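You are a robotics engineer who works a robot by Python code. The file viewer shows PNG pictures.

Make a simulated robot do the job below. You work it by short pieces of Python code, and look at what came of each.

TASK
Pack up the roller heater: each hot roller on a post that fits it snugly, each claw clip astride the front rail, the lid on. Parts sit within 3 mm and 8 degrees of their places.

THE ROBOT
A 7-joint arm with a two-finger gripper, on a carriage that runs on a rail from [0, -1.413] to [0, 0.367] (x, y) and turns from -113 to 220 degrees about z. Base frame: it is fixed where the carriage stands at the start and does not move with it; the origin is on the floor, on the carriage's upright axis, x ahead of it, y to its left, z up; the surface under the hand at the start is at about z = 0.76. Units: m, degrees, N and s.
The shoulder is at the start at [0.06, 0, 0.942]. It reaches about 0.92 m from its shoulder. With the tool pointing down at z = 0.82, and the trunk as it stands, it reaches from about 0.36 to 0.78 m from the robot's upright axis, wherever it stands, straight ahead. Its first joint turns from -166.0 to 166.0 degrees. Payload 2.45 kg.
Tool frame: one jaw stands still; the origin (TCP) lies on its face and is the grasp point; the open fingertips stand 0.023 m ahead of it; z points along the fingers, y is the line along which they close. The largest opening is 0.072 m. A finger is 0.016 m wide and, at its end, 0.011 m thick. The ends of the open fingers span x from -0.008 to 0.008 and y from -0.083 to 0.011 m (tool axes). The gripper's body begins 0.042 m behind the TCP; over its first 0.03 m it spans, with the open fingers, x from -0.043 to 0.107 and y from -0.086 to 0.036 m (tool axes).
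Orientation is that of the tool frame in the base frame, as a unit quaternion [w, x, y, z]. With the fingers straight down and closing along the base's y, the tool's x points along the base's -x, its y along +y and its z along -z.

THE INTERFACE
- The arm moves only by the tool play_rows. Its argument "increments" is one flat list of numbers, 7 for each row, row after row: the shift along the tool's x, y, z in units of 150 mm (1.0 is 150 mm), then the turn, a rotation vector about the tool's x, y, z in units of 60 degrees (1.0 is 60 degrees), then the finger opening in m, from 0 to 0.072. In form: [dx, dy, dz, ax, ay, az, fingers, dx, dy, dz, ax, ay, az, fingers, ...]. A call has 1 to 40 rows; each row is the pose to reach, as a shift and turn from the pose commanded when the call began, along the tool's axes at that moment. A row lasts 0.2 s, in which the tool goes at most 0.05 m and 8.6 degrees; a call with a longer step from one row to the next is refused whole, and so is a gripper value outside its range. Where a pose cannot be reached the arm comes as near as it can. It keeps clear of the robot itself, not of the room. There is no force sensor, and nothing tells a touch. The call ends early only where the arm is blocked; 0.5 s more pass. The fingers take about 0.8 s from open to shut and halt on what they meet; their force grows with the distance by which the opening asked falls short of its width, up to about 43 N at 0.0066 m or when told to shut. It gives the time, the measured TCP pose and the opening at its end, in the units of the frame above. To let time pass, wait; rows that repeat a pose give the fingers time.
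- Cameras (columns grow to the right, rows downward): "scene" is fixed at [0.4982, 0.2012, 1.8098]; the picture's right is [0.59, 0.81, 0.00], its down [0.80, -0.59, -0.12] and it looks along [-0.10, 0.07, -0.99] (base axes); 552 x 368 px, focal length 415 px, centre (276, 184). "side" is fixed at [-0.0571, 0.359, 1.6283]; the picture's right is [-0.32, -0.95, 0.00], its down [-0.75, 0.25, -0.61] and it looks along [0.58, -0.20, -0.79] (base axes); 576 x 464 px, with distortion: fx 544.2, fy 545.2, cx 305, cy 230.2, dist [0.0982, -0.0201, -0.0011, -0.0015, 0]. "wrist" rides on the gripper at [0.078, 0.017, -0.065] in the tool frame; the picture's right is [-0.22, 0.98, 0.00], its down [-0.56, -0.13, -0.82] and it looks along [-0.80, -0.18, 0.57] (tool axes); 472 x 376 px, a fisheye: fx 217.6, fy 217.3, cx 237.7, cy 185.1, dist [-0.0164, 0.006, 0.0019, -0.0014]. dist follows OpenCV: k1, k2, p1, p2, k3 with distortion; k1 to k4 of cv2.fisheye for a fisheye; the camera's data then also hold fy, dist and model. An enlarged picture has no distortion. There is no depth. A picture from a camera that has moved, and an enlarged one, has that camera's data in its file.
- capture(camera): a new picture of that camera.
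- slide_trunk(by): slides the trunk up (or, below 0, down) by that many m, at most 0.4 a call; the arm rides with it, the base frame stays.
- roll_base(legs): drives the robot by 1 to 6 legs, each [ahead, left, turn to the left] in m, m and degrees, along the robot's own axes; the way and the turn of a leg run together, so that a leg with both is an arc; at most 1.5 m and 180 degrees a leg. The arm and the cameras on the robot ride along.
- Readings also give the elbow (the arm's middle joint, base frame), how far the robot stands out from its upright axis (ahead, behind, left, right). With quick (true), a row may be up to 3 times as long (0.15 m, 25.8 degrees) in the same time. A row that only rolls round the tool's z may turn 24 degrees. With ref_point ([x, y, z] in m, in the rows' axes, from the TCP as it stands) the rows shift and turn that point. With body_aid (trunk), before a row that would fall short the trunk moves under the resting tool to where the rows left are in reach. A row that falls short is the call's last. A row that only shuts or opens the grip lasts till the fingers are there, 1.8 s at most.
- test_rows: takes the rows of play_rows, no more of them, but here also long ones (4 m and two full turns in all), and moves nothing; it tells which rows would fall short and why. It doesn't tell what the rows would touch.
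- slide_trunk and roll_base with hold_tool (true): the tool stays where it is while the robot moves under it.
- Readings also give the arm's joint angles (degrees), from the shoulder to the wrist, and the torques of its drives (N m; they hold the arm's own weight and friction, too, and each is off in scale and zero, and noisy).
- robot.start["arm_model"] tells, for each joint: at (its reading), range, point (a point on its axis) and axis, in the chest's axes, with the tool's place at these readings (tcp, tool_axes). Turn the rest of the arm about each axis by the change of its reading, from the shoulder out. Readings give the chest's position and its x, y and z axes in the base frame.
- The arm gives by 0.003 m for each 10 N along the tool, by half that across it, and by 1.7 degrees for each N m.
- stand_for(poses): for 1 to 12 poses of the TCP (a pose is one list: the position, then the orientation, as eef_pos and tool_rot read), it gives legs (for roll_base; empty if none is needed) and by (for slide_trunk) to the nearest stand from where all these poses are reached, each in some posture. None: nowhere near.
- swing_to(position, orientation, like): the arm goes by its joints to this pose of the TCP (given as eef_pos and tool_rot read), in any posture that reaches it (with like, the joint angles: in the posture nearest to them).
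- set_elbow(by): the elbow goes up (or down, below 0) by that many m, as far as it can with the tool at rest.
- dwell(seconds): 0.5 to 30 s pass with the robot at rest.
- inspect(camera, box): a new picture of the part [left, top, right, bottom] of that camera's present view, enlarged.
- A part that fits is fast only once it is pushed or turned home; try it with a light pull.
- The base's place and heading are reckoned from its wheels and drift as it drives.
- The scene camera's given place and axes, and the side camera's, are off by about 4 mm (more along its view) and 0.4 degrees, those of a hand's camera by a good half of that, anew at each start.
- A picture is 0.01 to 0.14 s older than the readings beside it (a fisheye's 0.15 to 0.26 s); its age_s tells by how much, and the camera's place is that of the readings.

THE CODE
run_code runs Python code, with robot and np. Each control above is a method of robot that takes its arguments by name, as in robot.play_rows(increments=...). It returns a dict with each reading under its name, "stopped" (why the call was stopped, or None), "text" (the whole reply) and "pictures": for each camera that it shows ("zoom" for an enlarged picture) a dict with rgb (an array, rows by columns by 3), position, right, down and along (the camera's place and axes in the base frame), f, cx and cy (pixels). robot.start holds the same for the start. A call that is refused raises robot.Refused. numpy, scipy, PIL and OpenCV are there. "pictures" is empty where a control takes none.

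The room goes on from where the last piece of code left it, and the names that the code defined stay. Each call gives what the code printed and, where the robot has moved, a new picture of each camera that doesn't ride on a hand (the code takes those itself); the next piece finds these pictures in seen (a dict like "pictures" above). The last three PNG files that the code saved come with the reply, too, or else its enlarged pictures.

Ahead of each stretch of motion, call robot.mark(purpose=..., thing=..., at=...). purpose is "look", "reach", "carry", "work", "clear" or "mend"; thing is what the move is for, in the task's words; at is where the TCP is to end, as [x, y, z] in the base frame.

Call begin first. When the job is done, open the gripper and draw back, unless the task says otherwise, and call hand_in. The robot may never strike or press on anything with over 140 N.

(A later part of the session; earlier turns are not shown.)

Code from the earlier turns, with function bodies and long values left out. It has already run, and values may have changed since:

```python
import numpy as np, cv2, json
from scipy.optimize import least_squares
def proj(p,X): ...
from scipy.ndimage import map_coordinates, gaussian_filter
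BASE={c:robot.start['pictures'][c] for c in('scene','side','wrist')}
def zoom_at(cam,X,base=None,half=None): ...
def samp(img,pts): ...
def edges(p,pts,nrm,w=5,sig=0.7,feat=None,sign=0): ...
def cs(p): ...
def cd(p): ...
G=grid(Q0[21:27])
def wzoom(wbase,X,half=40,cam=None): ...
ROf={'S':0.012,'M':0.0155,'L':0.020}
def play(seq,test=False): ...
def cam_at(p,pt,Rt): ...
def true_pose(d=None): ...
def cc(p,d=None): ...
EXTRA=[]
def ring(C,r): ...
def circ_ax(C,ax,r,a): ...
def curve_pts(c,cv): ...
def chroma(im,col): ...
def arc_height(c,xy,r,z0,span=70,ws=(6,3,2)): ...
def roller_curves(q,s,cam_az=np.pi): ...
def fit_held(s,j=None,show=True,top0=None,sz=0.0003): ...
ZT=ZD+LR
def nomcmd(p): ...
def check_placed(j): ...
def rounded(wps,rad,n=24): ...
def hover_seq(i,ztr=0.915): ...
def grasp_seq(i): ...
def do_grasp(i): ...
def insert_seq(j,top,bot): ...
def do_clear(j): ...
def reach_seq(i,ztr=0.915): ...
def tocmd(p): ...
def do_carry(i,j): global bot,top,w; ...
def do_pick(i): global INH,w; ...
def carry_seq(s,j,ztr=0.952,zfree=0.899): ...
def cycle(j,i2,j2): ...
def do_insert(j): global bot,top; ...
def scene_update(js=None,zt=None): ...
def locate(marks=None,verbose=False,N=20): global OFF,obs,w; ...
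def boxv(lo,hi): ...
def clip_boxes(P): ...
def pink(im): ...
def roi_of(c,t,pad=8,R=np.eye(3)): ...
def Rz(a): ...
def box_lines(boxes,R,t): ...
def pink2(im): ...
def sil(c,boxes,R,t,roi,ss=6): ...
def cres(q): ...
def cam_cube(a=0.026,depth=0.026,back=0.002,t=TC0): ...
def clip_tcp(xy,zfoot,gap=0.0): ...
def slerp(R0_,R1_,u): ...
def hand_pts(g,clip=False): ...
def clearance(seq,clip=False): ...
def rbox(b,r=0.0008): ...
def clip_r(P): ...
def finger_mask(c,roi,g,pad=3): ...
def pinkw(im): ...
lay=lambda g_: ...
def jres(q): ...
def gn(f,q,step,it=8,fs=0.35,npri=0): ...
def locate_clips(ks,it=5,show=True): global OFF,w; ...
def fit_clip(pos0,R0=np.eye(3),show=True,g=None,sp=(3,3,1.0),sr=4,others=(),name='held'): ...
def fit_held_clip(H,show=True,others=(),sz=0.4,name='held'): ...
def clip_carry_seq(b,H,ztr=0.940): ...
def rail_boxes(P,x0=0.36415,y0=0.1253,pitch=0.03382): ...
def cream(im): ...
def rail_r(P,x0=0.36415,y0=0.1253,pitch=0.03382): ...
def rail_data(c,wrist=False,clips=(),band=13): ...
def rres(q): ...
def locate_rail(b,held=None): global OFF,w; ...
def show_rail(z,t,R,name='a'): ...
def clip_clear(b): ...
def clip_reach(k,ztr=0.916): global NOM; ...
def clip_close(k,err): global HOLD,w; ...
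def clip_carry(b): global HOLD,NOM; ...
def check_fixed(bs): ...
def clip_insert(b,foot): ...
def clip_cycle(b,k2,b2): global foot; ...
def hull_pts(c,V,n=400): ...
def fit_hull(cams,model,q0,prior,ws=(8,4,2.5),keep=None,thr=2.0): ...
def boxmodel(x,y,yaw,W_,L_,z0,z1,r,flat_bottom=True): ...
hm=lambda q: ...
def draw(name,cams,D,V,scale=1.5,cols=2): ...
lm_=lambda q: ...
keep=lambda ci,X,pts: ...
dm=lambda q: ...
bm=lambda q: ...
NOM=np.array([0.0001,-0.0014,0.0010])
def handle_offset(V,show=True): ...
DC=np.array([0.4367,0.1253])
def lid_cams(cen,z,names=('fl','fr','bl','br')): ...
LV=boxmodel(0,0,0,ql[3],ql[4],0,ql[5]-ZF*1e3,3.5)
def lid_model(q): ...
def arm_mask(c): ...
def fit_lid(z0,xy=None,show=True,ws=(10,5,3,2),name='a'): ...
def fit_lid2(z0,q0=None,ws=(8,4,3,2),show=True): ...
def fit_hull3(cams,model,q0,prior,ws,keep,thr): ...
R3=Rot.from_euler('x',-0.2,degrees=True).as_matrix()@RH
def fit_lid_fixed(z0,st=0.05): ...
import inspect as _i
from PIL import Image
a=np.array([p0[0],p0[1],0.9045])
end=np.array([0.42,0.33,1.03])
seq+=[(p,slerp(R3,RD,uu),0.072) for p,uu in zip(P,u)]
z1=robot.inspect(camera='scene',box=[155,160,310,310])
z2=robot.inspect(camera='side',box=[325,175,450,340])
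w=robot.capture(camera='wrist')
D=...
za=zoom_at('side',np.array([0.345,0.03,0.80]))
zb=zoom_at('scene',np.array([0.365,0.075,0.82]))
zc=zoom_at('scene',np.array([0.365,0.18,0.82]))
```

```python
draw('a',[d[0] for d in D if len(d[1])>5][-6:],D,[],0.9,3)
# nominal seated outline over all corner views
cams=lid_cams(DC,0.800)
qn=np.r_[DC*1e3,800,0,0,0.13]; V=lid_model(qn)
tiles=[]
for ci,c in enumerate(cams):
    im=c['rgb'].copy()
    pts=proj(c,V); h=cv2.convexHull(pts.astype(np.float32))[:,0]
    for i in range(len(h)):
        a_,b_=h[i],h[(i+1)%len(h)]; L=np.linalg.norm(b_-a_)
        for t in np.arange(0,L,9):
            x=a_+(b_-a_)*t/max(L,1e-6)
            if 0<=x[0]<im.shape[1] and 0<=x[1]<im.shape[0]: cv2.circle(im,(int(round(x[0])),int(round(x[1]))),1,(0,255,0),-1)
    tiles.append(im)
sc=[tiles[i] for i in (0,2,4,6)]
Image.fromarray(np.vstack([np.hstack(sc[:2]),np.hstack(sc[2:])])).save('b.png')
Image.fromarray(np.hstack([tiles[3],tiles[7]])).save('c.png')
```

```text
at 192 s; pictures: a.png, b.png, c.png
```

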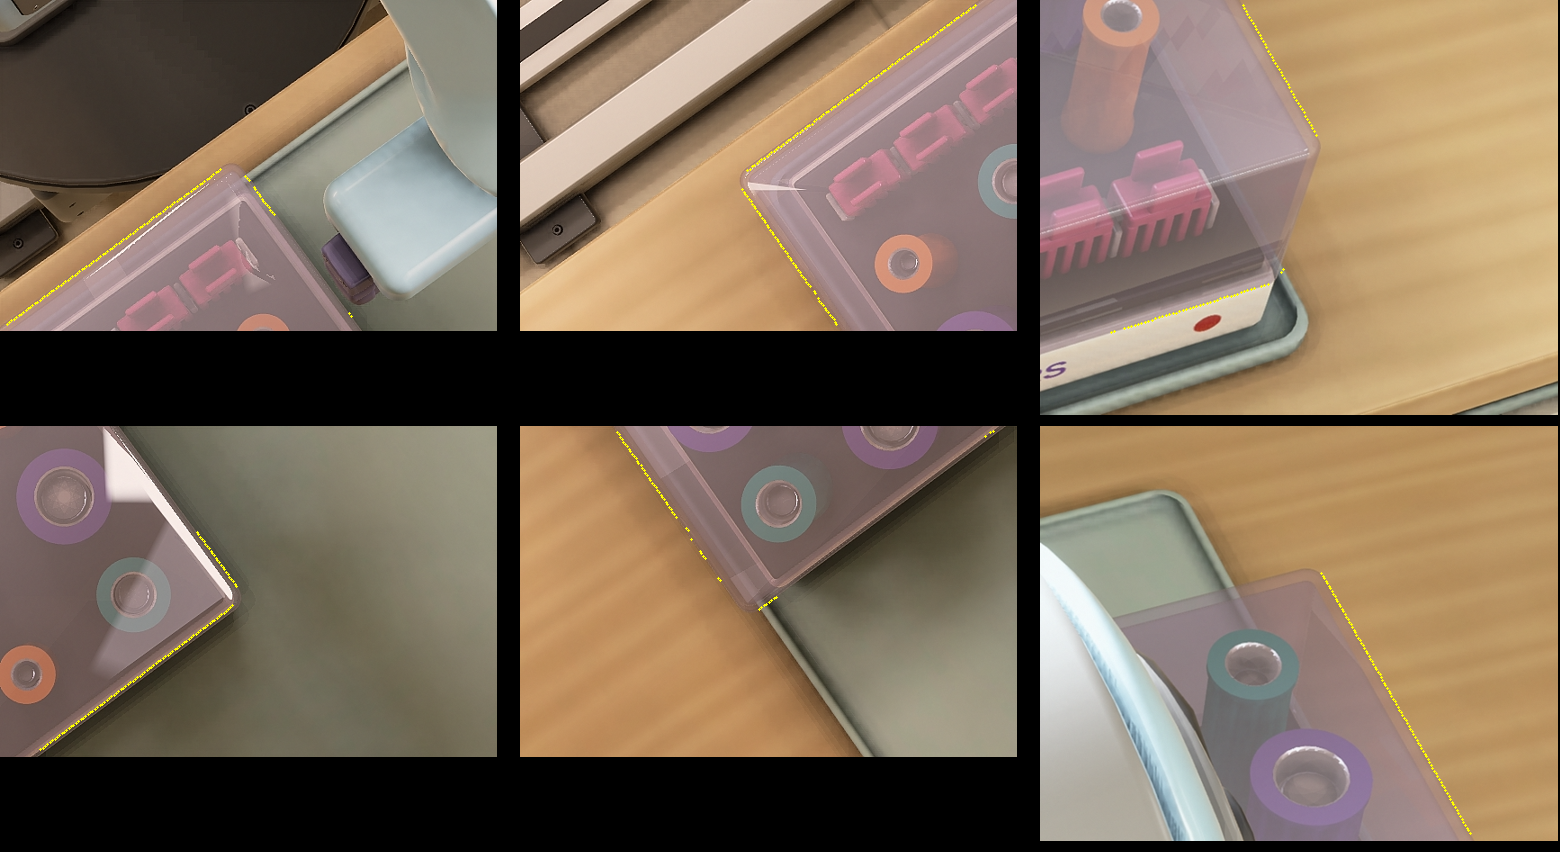

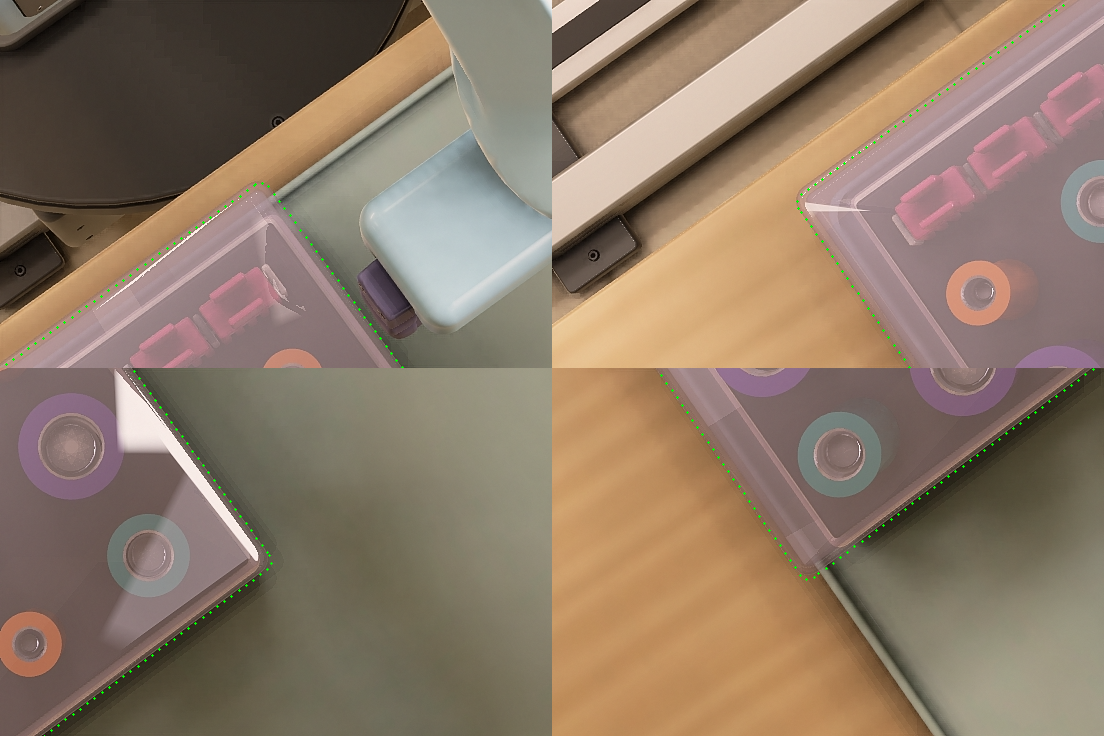

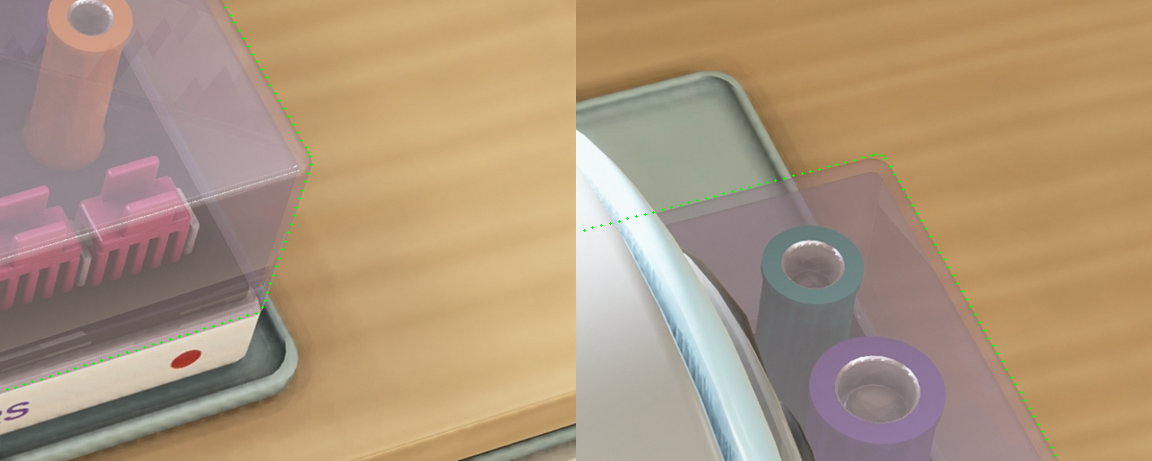

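```python
w=robot.capture(camera='wrist')['pictures']['wrist']
wc=[cc(wzoom(w,np.array(X),50,cc(w))) for X in ([0.35,0.244,0.81],[0.44,0.244,0.80],[0.53,0.244,0.83])]
Image.fromarray(np.hstack([c['rgb'] for c in wc])).save('w.png')
tl=[]
for c in wc:
    im=c['rgb'].copy(); cp=np.array(c['position'])
    uvd=(V-cp)[:,:2]/(cp[2]-V[:,2:3]); h=cv2.convexHull(uvd.astype(np.float32),returnPoints=False)[:,0]
    for i,j in zip(h,np.roll(h,-1)):
        L=np.linalg.norm(V[j]-V[i]); X=V[i]+np.outer(np.arange(0,L,0.004)/max(L,1e-9),V[j]-V[i])
        if len(X)==0: continue
        for x in np.atleast_2d(proj(c,X)):
            if 0<=x[0]<im.shape[1] and 0<=x[1]<im.shape[0]: cv2.circle(im,(int(round(x[0])),int(round(x[1]))),1,(0,255,0),-1)
    tl.append(im)
Image.fromarray(np.hstack(tl)).save('c.png')
allc=cams+wc; ms=[arm_mask(c) for c in cams]+[np.zeros(c['rgb'].shape[:2],np.uint8) for c in wc]
def keep(ci,X,pts):
    H,Wd=ms[ci].shape; ok=ms[ci][np.clip(pts[:,1].astype(int),0,H-1),np.clip(pts[:,0].astype(int),0,Wd-1)]==0
    if ci<8 and ci%2==1: ok&=proj(cd(BASE['side']),X)[:,0]>382
    return ok
q,e,D,sd=fit_hull3(allc,lid_model,qn,lambda q:np.r_[(q[:3]-qn[:3])/3,(q[3:]-qn[3:])/0.7],ws=(7,4,3,2),keep=keep,thr=2.5)
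print('lid centre-deck mm',np.round(q[:2]-DC*1e3,2),'rim z',round(q[2],2),'tilt/yaw',np.round(q[3:],2),'px',round(e,2),'sd',np.round(sd,2),[len(d[1]) for d in D])
```

```text
mean px per view [0.06, 0.09, 0.09, -0.04, 0.33, -0.14, -0.77, -1.3, 0.14]
lid centre-deck mm [-1.07  0.72] rim z 801.27 tilt/yaw [0.83 0.53 0.07] px 0.32 sd [0.05 0.03 0.05 0.03 0.04 0.01] [156, 152, 133, 82, 173, 98, 117, 29, 95]
at 192 s; pictures: w.png, c.png
```

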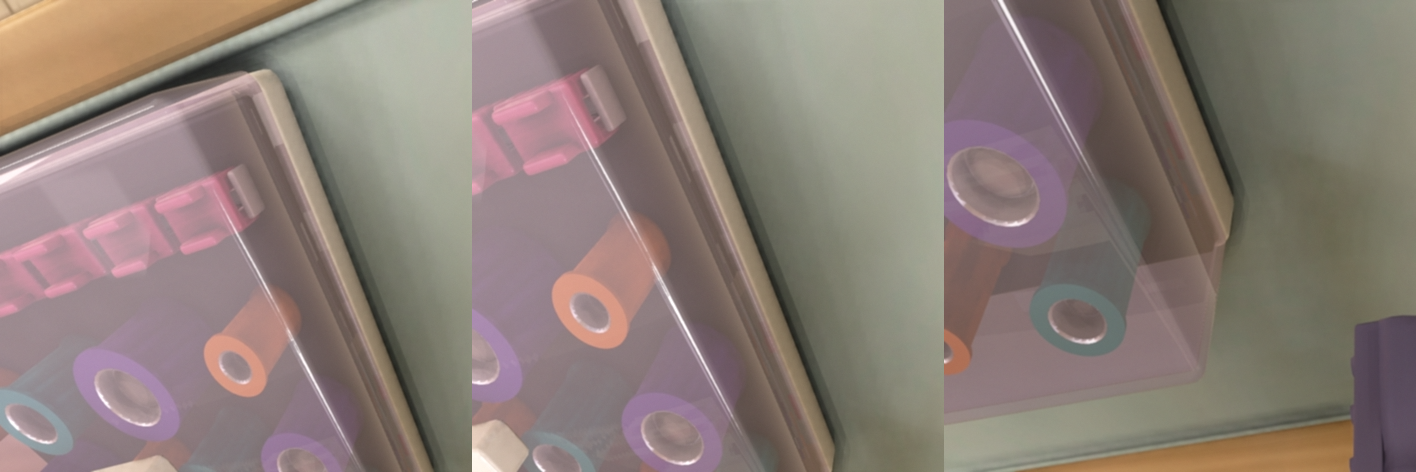

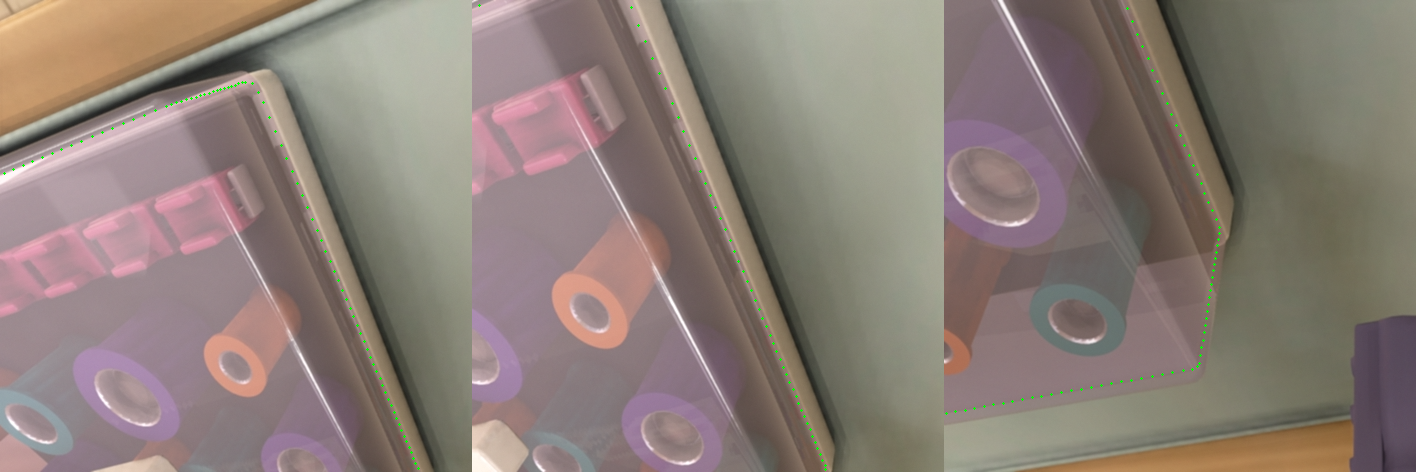

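```python
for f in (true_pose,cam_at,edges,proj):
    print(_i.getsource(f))
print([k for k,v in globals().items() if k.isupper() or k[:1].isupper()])
print(LV.min(0),LV.max(0),len(LV))
```

```text
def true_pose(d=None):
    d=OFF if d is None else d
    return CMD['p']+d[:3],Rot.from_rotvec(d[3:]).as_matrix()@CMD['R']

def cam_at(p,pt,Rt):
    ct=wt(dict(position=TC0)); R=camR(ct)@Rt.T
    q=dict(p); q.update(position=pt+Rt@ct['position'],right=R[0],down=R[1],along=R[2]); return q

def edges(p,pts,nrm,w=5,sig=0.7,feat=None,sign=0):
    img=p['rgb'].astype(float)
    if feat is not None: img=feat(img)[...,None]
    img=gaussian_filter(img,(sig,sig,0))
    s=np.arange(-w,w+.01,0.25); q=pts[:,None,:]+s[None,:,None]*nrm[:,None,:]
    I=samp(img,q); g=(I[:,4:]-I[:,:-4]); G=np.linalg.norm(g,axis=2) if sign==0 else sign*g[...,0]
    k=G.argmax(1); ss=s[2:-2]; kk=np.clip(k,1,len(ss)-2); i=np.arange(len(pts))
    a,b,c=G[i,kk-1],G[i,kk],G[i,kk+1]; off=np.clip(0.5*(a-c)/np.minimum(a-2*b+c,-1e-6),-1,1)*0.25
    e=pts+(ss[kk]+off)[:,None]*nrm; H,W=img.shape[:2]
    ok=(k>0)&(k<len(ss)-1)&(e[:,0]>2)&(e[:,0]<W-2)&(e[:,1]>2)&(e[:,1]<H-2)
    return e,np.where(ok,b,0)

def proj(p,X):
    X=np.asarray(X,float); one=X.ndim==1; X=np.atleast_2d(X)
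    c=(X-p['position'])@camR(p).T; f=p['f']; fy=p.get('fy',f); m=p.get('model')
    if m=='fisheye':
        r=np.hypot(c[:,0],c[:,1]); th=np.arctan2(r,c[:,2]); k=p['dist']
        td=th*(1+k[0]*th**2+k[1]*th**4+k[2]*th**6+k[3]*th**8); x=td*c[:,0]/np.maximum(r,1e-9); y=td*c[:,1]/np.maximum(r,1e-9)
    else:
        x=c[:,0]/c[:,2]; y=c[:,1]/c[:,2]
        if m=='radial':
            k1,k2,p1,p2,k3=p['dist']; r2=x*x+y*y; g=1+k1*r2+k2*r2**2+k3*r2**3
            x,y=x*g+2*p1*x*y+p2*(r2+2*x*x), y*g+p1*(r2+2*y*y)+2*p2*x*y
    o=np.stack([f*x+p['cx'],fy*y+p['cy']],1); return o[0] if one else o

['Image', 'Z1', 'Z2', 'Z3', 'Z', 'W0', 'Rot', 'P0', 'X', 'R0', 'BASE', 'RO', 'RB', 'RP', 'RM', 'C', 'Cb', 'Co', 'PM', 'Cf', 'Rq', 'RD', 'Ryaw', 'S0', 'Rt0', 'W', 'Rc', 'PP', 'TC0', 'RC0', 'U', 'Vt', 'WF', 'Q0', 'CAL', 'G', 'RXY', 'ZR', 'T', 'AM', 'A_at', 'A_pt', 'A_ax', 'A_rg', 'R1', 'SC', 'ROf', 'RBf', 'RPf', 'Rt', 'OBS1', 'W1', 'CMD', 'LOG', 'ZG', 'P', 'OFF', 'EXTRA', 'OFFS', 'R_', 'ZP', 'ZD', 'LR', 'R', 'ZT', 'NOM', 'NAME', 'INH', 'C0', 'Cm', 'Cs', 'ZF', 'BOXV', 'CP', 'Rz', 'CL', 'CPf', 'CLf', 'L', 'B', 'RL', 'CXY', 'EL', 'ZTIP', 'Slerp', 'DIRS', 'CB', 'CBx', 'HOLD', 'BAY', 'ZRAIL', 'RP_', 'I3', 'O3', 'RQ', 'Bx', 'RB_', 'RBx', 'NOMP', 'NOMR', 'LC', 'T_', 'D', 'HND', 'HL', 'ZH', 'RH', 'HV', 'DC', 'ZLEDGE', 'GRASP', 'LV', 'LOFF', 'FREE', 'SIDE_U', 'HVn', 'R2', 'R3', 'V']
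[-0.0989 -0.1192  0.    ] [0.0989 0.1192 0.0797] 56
at 192 s; pictures: none, as the robot has not moved
```

```python
OFF=np.r_[NOM,0,0,0]
rolls=[(np.r_[G[int(nm[2:]),:2],ZT],s) for kind,C_,s,nm in EXTRA]
print(len(rolls))
raw=[wzoom(w,X_,22,cc(w)) for X_,s in rolls]
d=OFF.copy(); th=np.linspace(0,2*np.pi,72,endpoint=False); ring=np.stack([np.cos(th),np.sin(th),0*th],1)
for wd in (14,8,5,3):
    Dd=[]
    for z_,(X_,s) in zip(raw,rolls):
        c=cc(z_,d); Xr=X_+ring*ROf[s]; pts=proj(c,Xr); nn=proj(c,Xr+ring*1e-4)-pts
        tt=np.roll(pts,-1,0)-np.roll(pts,1,0); nn=np.stack([tt[:,1],-tt[:,0]],1); nn/=np.linalg.norm(nn,axis=1)[:,None]
        e_,g_=edges(c,pts,nn,wd,sig=2.0); k=g_>1.5; Dd.append((z_,Xr[k],nn[k],e_[k]))
    f=lambda dd:np.r_[np.concatenate([((proj(cc(z_,dd),Xr)-e_)*nn).sum(1)/1.5 for z_,Xr,nn,e_ in Dd if len(Xr)]),(dd[:3]-NOM)/0.002,dd[3:]/0.008]
    so=least_squares(f,d,loss='cauchy',x_scale=1e-3); d=so.x
    print(wd,np.round(d[:3]*1e3,2),np.round(np.degrees(d[3:]),2),round(np.median(abs(so.fun))*1.5,2),[len(x[1]) for x in Dd])
OFF=d
wc=[cc(wzoom(w,np.array(X_),50,cc(w))) for X_ in ([0.35,0.244,0.81],[0.44,0.244,0.80],[0.53,0.244,0.83],[0.535,0.12,0.88],[0.35,0.08,0.88])]
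allc=cams+wc; ms=[arm_mask(c) for c in cams]+[np.zeros(c['rgb'].shape[:2],np.uint8) for c in wc[:3]]+[np.ones(c['rgb'].shape[:2],np.uint8) for c in wc[3:]]
q,e,D,sd=fit_hull3(allc,lid_model,qn,lambda q:np.r_[(q[:3]-qn[:3])/3,(q[3:]-qn[3:])/0.7],ws=(7,4,3,2),keep=keep,thr=2.5)
print('lid centre-deck mm',np.round(q[:2]-DC*1e3,2),'rim z',round(q[2],2),'tilt/yaw',np.round(q[3:],2),'px',round(e,2),[len(x[1]) for x in D])
tl=[]
for c in wc[:3]:
    im=c['rgb'].copy(); cp=np.array(c['position'])
    uvd=(V-cp)[:,:2]/(cp[2]-V[:,2:3]); h=cv2.convexHull(uvd.astype(np.float32),returnPoints=False)[:,0]
    for i,j in zip(h,np.roll(h,-1)):
        L_=np.linalg.norm(V[j]-V[i]); X_=V[i]+np.outer(np.arange(0,L_,0.004)/max(L_,1e-9),V[j]-V[i])
        if len(X_)==0: continue
        for x in np.atleast_2d(proj(c,X_)):
            if 0<=x[0]<im.shape[1] and 0<=x[1]<im.shape[0]: cv2.circle(im,(int(round(x[0])),int(round(x[1]))),1,(0,255,0),-1)
    tl.append(im)
Image.fromarray(np.hstack(tl)).save('c.png')
```

```text
12
14 [ 1.16 -4.16 -1.79] [-0.18 -0.11 -0.11] 1.2 [70, 72, 70, 66, 57, 65, 36, 61, 70, 72, 70, 65]
8 [ 1.19 -4.48 -2.28] [-0.2  -0.18 -0.13] 1.08 [72, 72, 69, 66, 71, 63, 34, 62, 72, 72, 70, 62]
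5 [ 1.09 -4.56 -2.23] [-0.17 -0.2  -0.12] 0.98 [70, 71, 68, 68, 71, 52, 31, 60, 68, 71, 69, 71]
3 [ 1.05 -4.71 -2.35] [-0.17 -0.23 -0.13] 0.81 [42, 70, 67, 68, 68, 33, 30, 59, 67, 57, 69, 71]
mean px per view [0.01, 0.11, 0.11, 0.09, 0.08, 0.41, -0.08, 0.05, 0.05]
lid centre-deck mm [-1.92  0.6 ] rim z 800.9 tilt/yaw [0.48 1.25 0.12] px 0.28 [149, 154, 123, 106, 136, 63, 143, 128, 145]
at 192 s; pictures: c.png
```

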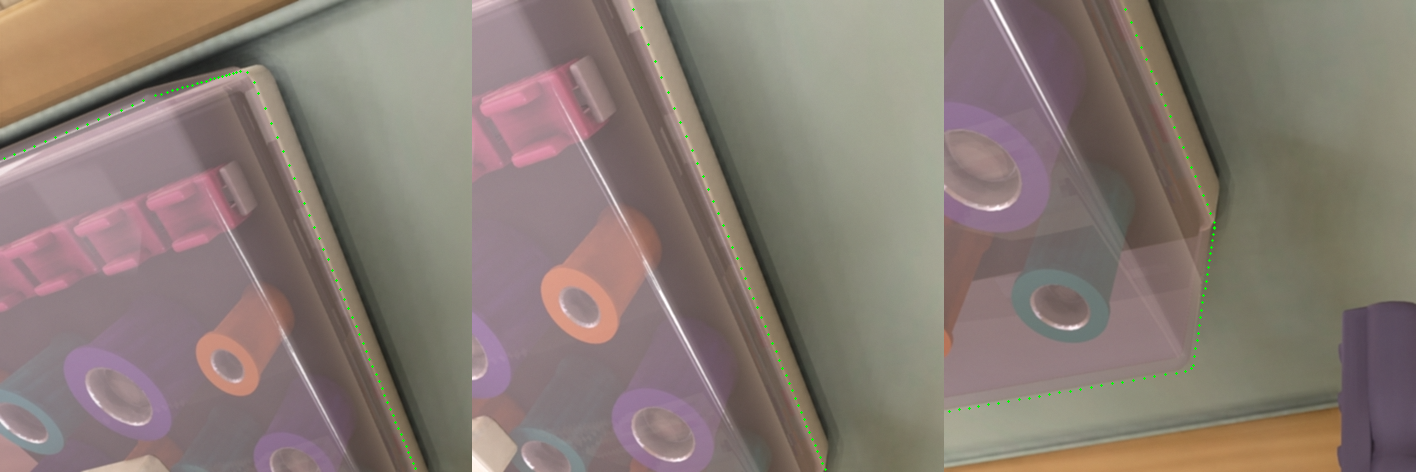

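```python
from PIL import Image
old={'side':np.array(Image.open('side_now.png')),'scene':np.array(Image.open('scene_now.png'))}
new={k:np.mean([robot.capture(camera=k)['pictures'][k]['rgb'].astype(float) for _ in range(4)],0) for k in old}
camb={'side':cd(BASE['side']),'scene':cs(BASE['scene'])}
x0,x1,y0,y1=DC[0]-0.0989,DC[0]+0.0989,DC[1]-0.1192,DC[1]+0.1192; zt=0.8785
E={'side':{'front rim':([x0,y0+.006,.8],[x0,y0+.06,.8]),'right top':([x0+.01,y0,zt],[x1-.01,y0,zt]),'back top':([x1,y0+.006,zt],[x1,y0+.022,zt]),'base bottom(ref)':([x0,y0+.006,.769],[x0,y0+.06,.769])},
   'scene':{'front top':([x0,y0+.008,zt],[x0,y0+.06,zt]),'right top':([x0+.01,y0,zt],[x1-.01,y0,zt]),'back top':([x1,y0+.01,zt],[x1,y1-.01,zt]),'left top':([x0+.08,y1,zt],[x1-.01,y1,zt])}}
for k in E:
    c=camb[k]
    for n,(a_,b_) in E[k].items():
        X_=np.linspace(a_,b_,80); pts=proj(c,X_); t=pts[-1]-pts[0]; t/=np.linalg.norm(t); nn=np.array([t[1],-t[0]])
        s=np.arange(-4,4.01,0.1)
        def prof(img,sh=0): return samp(gaussian_filter(img.astype(float),(.5,.5,0)),pts[:,None,:]+(s+sh)[None,:,None]*nn).mean(0)
        po=np.gradient(prof(old[k]),axis=0); shs=np.arange(-2,2.01,0.05)
        cc_=[(lambda pn:(pn*po).sum()/np.linalg.norm(pn)/np.linalg.norm(po))(np.gradient(prof(new[k],sh),axis=0)) for sh in shs]
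        mm=np.linalg.norm(X_.mean(0)-c['position'])/c['f']*1e3
        print(k,n,'shift mm',round(shs[np.argmax(cc_)]*mm,2),'corr',round(max(cc_),3))
# level fit
q,e,D,sd=fit_hull3(allc,lid_model,qn,lambda q:np.r_[(q[:2]-qn[:2])/3,(q[2]-800)/3,(q[3:5])/0.001,(q[5]-.13)/0.7],ws=(7,4,3,2),keep=keep,thr=2.5)
print('level fit: centre-deck mm',np.round(q[:2]-DC*1e3,2),'rim z',round(q[2],2),'yaw',np.round(q[5],2),'px',round(e,2))
```

```text
side front rim shift mm 0.27 corr 0.997
side right top shift mm -1.06 corr 1.0
side back top shift mm 0.0 corr 0.989
side base bottom(ref) shift mm 0.0 corr 1.0
scene front top shift mm 0.58 corr 0.925
scene right top shift mm -0.8 corr 0.99
scene back top shift mm 0.11 corr 0.998
scene left top shift mm -1.12 corr 0.997
mean px per view [0.09, 0.32, 0.19, 0.13, 0.98, 0.42, 0.55, 1.03, 0.24]
level fit: centre-deck mm [-0.73  0.08] rim z 800.01 yaw 0.21 px 0.44
at 192 s; pictures: none, as the robot has not moved
```

Request:
hand_in()

```text
Handed in.
```

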